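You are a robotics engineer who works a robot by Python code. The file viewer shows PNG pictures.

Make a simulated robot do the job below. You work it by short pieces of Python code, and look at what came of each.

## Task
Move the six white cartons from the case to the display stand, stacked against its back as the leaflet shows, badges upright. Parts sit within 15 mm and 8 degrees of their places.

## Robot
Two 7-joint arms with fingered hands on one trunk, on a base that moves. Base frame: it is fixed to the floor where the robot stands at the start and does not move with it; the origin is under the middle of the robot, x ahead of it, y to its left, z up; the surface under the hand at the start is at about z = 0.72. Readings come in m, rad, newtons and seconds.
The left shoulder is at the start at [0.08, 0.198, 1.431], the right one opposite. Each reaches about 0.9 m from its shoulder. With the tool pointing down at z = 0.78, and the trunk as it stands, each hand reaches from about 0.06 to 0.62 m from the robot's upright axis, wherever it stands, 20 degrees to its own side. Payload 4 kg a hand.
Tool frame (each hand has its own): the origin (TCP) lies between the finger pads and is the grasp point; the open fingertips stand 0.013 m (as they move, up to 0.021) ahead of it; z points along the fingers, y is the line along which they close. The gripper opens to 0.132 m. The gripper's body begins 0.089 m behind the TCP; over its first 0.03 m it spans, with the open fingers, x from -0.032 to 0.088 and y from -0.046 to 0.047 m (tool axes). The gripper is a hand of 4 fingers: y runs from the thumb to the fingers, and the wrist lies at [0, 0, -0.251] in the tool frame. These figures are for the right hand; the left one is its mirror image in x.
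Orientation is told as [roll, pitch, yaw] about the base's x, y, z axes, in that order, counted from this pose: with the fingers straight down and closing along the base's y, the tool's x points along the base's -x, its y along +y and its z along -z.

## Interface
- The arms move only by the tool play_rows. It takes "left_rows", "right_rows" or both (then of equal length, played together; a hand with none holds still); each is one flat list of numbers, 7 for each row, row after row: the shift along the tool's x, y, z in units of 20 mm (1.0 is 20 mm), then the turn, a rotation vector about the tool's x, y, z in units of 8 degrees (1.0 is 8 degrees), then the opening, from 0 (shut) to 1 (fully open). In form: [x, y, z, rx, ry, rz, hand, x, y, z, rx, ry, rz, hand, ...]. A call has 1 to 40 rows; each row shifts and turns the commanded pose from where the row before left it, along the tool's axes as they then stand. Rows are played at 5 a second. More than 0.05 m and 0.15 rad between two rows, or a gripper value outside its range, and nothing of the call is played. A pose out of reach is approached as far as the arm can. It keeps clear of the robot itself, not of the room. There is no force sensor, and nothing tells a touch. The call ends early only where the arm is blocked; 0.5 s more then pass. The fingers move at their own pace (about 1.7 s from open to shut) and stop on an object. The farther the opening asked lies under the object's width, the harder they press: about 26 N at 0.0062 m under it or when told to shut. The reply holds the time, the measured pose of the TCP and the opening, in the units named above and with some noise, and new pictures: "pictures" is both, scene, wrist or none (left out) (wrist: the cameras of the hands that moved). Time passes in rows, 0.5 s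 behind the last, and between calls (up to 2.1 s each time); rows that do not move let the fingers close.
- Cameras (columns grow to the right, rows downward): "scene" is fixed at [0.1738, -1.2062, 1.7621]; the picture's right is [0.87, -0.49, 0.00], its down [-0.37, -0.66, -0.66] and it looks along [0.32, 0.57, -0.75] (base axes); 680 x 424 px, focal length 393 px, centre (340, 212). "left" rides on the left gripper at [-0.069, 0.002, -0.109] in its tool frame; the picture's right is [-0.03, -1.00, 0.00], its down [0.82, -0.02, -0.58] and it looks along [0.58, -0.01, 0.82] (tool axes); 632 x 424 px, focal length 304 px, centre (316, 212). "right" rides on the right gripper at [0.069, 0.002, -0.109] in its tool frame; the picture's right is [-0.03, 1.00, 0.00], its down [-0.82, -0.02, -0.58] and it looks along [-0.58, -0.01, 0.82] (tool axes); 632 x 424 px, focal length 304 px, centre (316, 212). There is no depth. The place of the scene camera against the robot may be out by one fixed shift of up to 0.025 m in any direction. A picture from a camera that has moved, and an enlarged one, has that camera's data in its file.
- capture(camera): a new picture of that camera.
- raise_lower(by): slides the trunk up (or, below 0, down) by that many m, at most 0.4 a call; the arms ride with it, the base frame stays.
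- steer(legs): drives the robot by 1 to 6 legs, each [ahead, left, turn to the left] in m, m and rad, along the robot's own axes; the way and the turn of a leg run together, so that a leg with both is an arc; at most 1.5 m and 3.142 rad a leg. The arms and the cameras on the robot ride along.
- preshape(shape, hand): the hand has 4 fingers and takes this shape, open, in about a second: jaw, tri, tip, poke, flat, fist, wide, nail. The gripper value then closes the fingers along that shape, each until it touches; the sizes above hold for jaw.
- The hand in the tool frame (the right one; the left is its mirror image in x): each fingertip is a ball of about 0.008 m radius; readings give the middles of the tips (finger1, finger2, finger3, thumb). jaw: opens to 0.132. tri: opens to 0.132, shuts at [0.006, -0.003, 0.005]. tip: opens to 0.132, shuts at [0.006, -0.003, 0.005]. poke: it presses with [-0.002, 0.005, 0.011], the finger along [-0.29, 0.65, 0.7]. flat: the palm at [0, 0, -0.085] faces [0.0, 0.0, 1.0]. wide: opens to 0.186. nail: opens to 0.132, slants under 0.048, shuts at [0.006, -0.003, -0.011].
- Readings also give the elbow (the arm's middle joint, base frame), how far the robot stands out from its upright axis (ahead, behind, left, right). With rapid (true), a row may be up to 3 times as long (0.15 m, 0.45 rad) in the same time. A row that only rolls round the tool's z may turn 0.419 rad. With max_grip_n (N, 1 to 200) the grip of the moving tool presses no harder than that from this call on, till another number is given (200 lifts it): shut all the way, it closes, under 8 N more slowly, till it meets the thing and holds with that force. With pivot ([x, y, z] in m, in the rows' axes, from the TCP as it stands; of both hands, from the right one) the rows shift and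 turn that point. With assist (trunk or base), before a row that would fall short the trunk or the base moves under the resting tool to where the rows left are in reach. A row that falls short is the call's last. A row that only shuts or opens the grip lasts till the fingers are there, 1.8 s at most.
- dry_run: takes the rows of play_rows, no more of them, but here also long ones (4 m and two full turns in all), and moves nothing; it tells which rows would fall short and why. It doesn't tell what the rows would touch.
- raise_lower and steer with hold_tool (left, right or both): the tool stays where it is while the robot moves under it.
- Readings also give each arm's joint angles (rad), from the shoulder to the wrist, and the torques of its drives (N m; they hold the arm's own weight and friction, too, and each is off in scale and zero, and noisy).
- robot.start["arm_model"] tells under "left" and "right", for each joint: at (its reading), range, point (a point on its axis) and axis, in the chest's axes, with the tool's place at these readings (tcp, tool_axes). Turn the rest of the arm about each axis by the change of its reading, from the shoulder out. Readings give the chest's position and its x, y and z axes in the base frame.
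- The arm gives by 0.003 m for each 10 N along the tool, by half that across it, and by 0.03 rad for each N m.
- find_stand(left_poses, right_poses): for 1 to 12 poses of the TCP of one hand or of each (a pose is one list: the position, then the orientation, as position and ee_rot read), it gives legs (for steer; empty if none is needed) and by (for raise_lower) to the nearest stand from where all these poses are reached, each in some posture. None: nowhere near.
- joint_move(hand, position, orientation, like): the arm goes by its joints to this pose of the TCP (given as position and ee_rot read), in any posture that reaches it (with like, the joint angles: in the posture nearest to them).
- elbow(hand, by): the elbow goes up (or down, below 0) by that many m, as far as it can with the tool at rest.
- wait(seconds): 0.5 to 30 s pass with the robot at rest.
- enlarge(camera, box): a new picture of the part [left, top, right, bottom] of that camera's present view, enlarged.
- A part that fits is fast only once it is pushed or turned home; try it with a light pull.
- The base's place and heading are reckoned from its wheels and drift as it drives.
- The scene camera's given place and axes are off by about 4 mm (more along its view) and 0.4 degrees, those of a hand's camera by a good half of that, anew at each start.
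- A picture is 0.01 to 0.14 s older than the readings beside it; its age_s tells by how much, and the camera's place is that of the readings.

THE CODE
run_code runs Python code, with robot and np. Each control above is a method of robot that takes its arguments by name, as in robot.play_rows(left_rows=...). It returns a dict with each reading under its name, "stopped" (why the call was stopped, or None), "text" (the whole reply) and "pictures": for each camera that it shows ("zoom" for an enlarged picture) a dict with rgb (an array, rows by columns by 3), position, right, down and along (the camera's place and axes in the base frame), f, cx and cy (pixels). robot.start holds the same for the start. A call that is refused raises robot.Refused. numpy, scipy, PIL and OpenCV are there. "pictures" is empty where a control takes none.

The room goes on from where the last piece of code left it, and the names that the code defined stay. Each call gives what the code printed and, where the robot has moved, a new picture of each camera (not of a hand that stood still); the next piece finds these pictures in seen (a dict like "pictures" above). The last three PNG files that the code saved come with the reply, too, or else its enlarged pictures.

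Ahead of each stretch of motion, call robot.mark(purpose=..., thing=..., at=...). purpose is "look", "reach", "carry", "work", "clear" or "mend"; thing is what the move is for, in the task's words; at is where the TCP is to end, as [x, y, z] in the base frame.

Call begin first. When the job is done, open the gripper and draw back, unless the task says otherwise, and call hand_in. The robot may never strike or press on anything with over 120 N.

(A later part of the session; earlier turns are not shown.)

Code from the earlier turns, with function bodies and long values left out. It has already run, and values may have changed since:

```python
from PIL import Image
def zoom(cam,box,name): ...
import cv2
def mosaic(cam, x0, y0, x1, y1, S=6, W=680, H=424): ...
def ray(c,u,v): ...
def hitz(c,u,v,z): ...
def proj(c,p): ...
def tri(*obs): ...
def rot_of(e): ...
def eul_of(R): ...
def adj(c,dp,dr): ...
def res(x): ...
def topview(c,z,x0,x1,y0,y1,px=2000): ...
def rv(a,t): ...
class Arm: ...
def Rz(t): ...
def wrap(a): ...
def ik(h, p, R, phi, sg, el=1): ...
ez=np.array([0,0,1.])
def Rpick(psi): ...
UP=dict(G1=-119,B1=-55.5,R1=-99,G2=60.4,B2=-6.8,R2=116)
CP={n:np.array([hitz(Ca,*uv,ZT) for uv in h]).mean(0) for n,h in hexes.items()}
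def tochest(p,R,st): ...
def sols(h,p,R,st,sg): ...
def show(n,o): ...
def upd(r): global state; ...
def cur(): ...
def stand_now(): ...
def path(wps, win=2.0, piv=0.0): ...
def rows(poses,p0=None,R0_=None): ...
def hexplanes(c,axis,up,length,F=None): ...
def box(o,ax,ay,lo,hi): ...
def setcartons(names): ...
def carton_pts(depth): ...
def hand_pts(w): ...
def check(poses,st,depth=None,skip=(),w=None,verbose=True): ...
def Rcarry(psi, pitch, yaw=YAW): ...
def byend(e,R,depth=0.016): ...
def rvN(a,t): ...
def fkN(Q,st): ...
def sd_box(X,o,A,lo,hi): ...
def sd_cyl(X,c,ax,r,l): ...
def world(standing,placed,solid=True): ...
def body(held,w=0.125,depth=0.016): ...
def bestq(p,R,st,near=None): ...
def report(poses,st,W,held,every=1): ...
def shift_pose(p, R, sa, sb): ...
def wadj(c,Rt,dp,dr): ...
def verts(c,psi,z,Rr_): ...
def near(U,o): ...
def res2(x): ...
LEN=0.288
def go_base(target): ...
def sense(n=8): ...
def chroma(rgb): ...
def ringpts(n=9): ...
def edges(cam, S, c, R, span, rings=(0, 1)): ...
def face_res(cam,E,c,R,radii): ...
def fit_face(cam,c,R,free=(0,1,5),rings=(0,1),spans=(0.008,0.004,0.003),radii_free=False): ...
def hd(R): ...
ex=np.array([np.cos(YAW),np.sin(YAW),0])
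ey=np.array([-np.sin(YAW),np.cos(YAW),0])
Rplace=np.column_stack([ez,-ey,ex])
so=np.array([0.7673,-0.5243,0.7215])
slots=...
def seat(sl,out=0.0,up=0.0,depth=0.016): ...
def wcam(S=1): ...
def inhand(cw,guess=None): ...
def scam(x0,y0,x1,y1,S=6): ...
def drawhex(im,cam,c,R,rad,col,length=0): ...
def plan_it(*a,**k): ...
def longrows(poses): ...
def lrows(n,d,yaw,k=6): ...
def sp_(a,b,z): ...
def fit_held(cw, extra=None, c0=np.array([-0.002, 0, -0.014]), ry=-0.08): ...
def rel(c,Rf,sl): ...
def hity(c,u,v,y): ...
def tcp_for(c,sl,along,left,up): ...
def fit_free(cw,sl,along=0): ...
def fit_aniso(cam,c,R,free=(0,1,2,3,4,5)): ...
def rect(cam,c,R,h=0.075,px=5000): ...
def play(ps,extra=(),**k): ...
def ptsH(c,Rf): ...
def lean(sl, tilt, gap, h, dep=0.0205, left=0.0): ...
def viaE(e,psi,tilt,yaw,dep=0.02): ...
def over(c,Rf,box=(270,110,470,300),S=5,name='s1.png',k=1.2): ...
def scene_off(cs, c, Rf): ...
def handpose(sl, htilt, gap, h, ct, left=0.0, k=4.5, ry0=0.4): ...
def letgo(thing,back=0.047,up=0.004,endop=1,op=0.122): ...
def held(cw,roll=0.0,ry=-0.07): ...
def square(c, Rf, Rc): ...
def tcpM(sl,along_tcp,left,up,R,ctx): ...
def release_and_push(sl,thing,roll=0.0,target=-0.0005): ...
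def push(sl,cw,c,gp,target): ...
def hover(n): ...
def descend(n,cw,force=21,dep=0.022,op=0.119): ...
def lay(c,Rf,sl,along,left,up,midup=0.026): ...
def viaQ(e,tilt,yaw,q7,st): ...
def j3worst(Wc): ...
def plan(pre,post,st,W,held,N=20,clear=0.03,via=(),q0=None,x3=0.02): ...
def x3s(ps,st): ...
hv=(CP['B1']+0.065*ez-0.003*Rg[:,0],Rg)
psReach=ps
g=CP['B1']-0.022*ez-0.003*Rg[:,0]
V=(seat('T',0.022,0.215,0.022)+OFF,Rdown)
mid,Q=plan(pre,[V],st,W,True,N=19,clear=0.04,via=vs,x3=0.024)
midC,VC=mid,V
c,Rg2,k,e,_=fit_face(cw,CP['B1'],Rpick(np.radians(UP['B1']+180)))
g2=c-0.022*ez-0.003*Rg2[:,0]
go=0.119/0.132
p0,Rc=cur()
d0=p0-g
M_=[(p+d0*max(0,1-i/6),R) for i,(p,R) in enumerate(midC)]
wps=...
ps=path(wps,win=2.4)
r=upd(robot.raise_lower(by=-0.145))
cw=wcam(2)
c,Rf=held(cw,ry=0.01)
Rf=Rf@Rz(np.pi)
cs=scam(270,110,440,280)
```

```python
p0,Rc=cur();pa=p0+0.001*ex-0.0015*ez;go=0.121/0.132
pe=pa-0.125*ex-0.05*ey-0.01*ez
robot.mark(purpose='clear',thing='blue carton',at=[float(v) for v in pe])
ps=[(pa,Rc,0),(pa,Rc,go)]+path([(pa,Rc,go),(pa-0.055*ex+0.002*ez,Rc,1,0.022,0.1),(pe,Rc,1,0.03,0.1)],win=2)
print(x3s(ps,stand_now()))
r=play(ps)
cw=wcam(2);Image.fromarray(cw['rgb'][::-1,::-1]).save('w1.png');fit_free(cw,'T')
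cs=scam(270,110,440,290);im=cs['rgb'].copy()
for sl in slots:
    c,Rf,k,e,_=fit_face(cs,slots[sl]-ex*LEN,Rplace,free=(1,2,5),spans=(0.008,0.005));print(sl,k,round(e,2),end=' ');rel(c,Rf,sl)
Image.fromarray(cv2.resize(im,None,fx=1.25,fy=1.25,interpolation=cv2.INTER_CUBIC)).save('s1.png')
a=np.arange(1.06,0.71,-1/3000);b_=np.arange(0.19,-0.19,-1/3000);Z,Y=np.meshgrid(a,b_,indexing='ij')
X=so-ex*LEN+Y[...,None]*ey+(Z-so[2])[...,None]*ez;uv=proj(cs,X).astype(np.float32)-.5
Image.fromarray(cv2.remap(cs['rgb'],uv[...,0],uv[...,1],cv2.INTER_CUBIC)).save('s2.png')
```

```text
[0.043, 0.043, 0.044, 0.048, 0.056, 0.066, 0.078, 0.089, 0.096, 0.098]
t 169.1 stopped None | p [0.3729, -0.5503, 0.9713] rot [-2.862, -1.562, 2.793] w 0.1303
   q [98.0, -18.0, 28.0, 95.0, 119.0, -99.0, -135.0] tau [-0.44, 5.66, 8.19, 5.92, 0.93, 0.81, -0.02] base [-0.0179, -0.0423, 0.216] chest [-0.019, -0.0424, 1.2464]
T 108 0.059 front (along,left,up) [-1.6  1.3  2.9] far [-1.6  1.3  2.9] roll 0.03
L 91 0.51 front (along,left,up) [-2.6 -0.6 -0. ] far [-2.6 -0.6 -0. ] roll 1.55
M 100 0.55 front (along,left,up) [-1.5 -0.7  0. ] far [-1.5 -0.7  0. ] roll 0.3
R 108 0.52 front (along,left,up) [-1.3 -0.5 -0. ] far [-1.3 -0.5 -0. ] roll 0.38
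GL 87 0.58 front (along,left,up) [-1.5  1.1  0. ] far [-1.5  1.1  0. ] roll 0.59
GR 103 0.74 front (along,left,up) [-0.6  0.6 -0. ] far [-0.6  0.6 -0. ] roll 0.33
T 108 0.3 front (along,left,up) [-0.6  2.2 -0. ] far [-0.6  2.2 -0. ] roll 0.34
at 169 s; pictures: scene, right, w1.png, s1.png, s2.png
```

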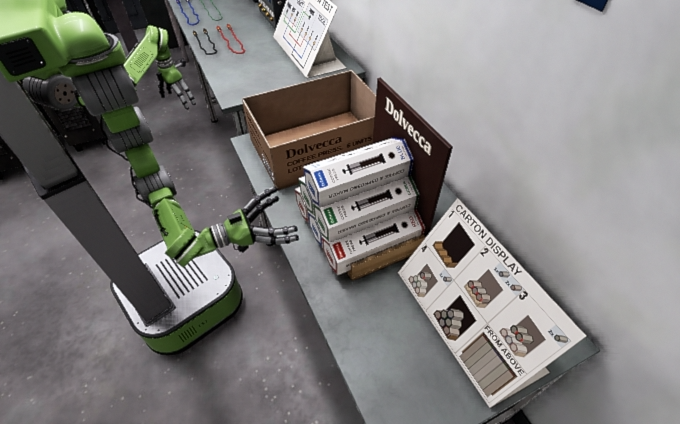

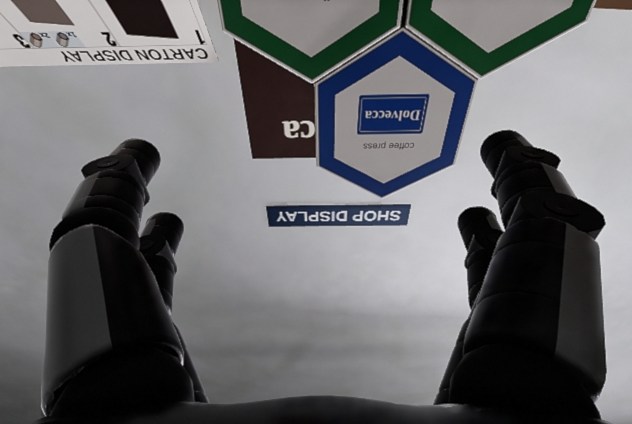

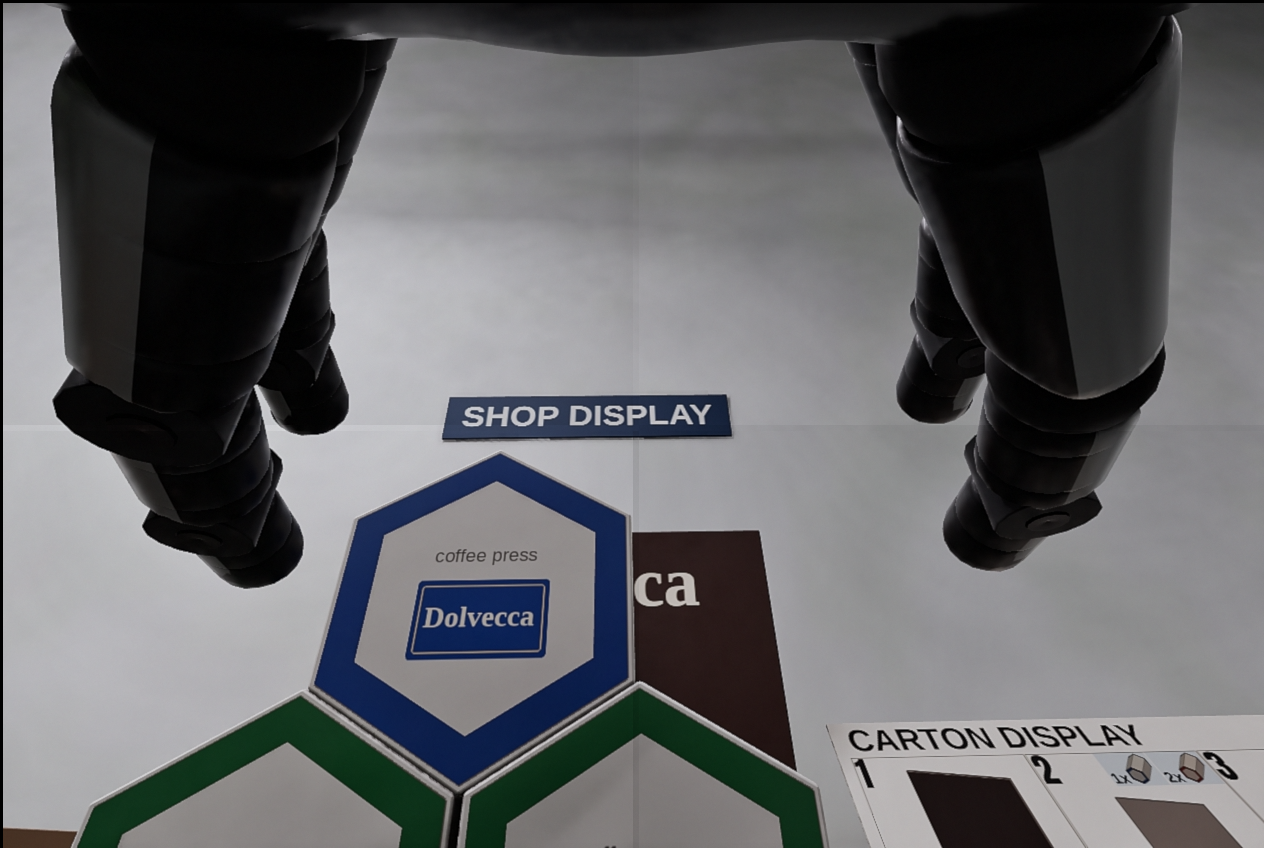

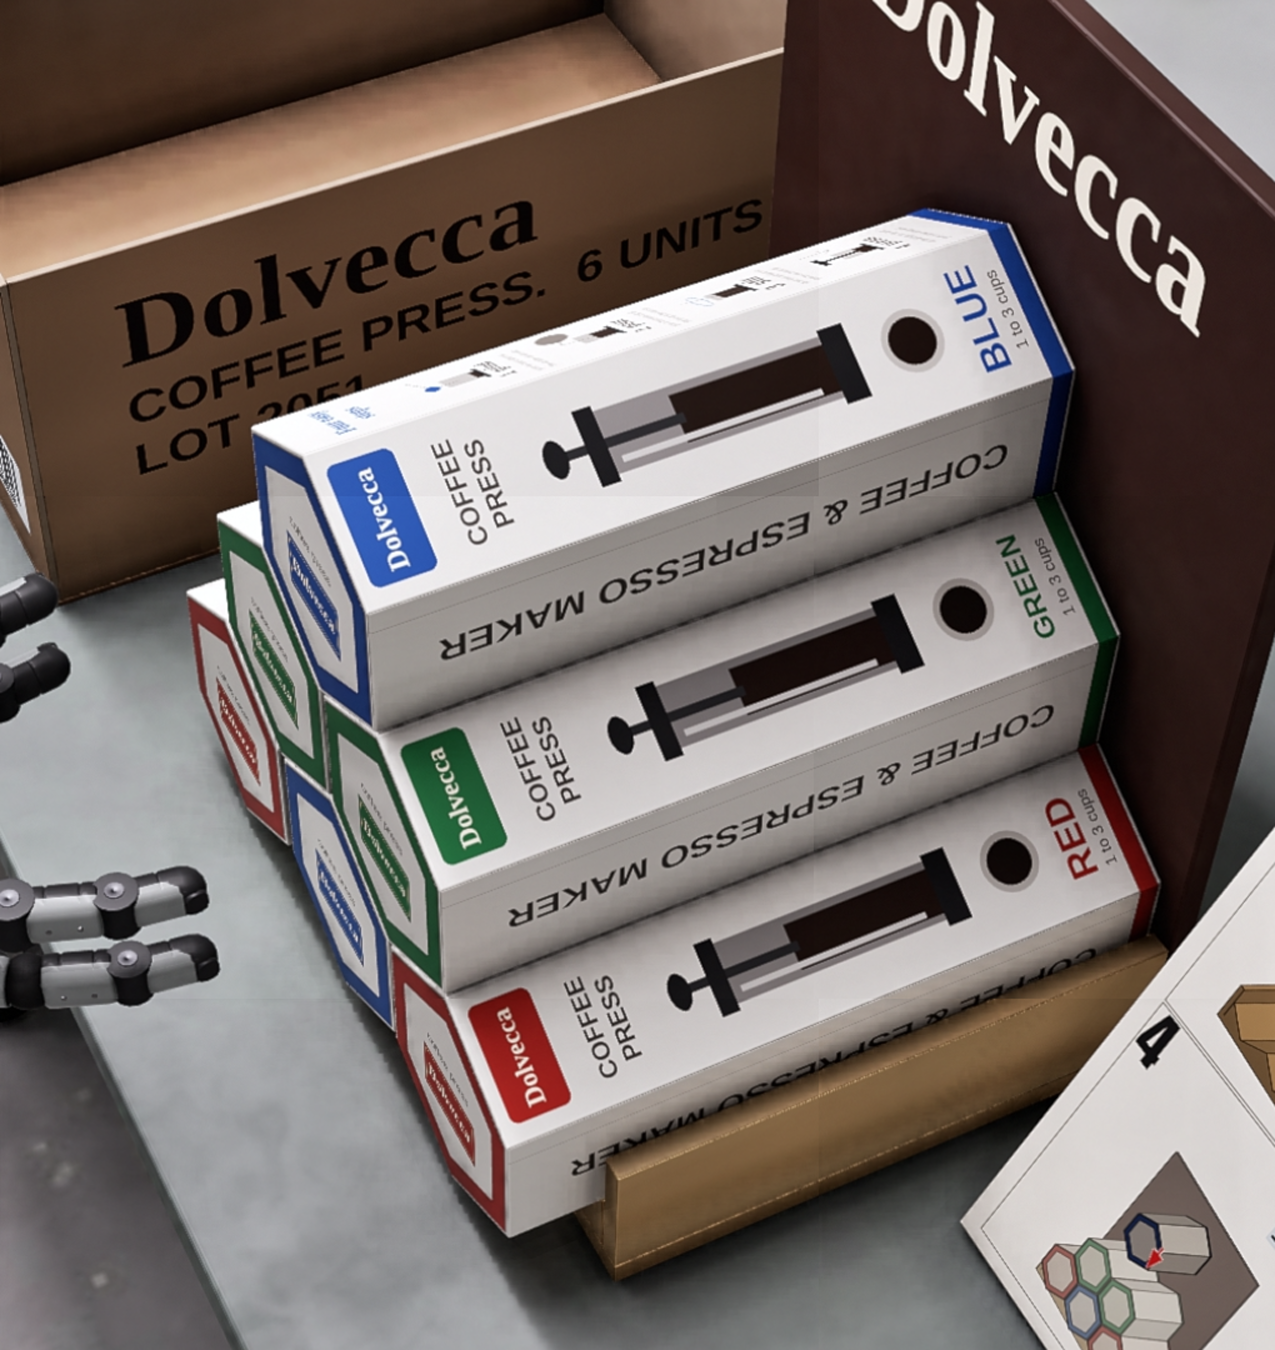

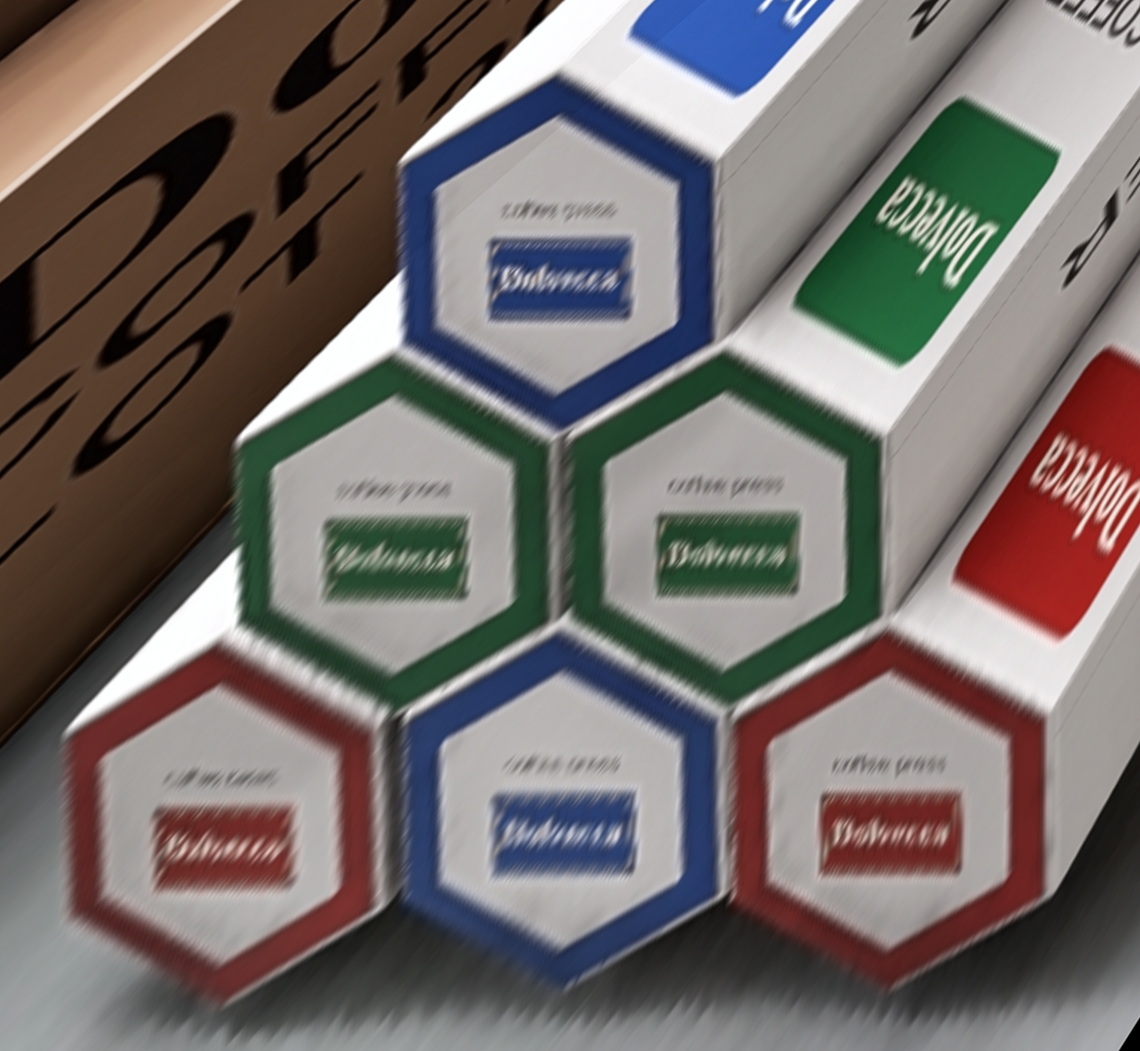

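```python
a=robot.start['pictures']['scene']['rgb'].astype(float);b_=robot.capture(camera='scene')['pictures']['scene']['rgb'].astype(float)
Image.fromarray(cv2.resize((0.5*a+0.5*b_).astype(np.uint8),None,fx=2,fy=2,interpolation=cv2.INTER_CUBIC)).save('s1.png')
for n,(x0,y0,x1,y1) in dict(case=(275,140,335,170),stand=(385,100,450,150),leaflet=(440,240,560,370)).items():
    print(n,cv2.phaseCorrelate(a[y0:y1,x0:x1].mean(2),b_[y0:y1,x0:x1].mean(2))[0])
```

```text
case (-0.9146883953997644, -2.242402748242032)
stand (-0.07087464168500901, 0.023248109238323877)
leaflet (-0.004313887230409819, 0.49855151417384036)
at 169 s; pictures: s1.png
```

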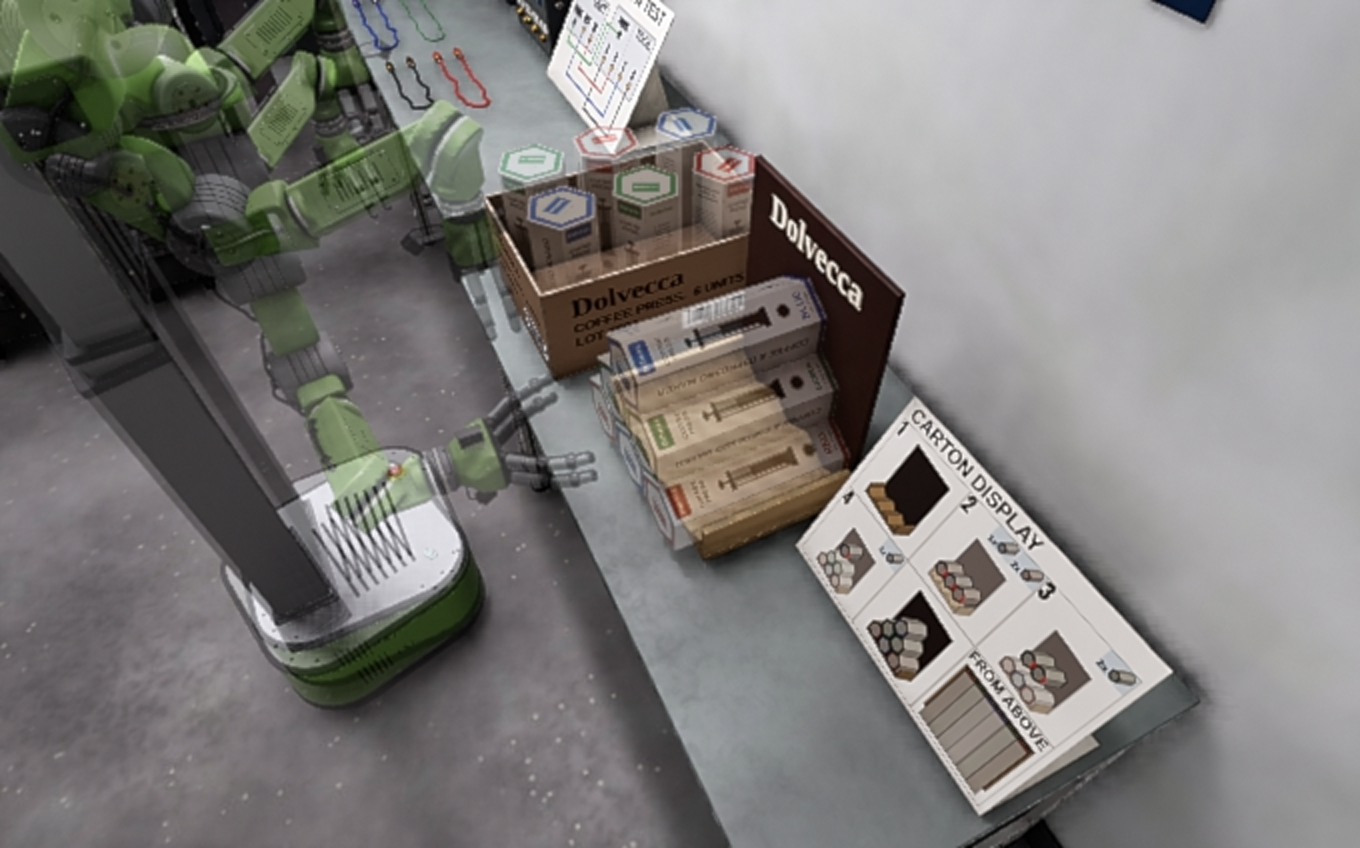

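Request:
hand_in()

```text
Handed in.
```

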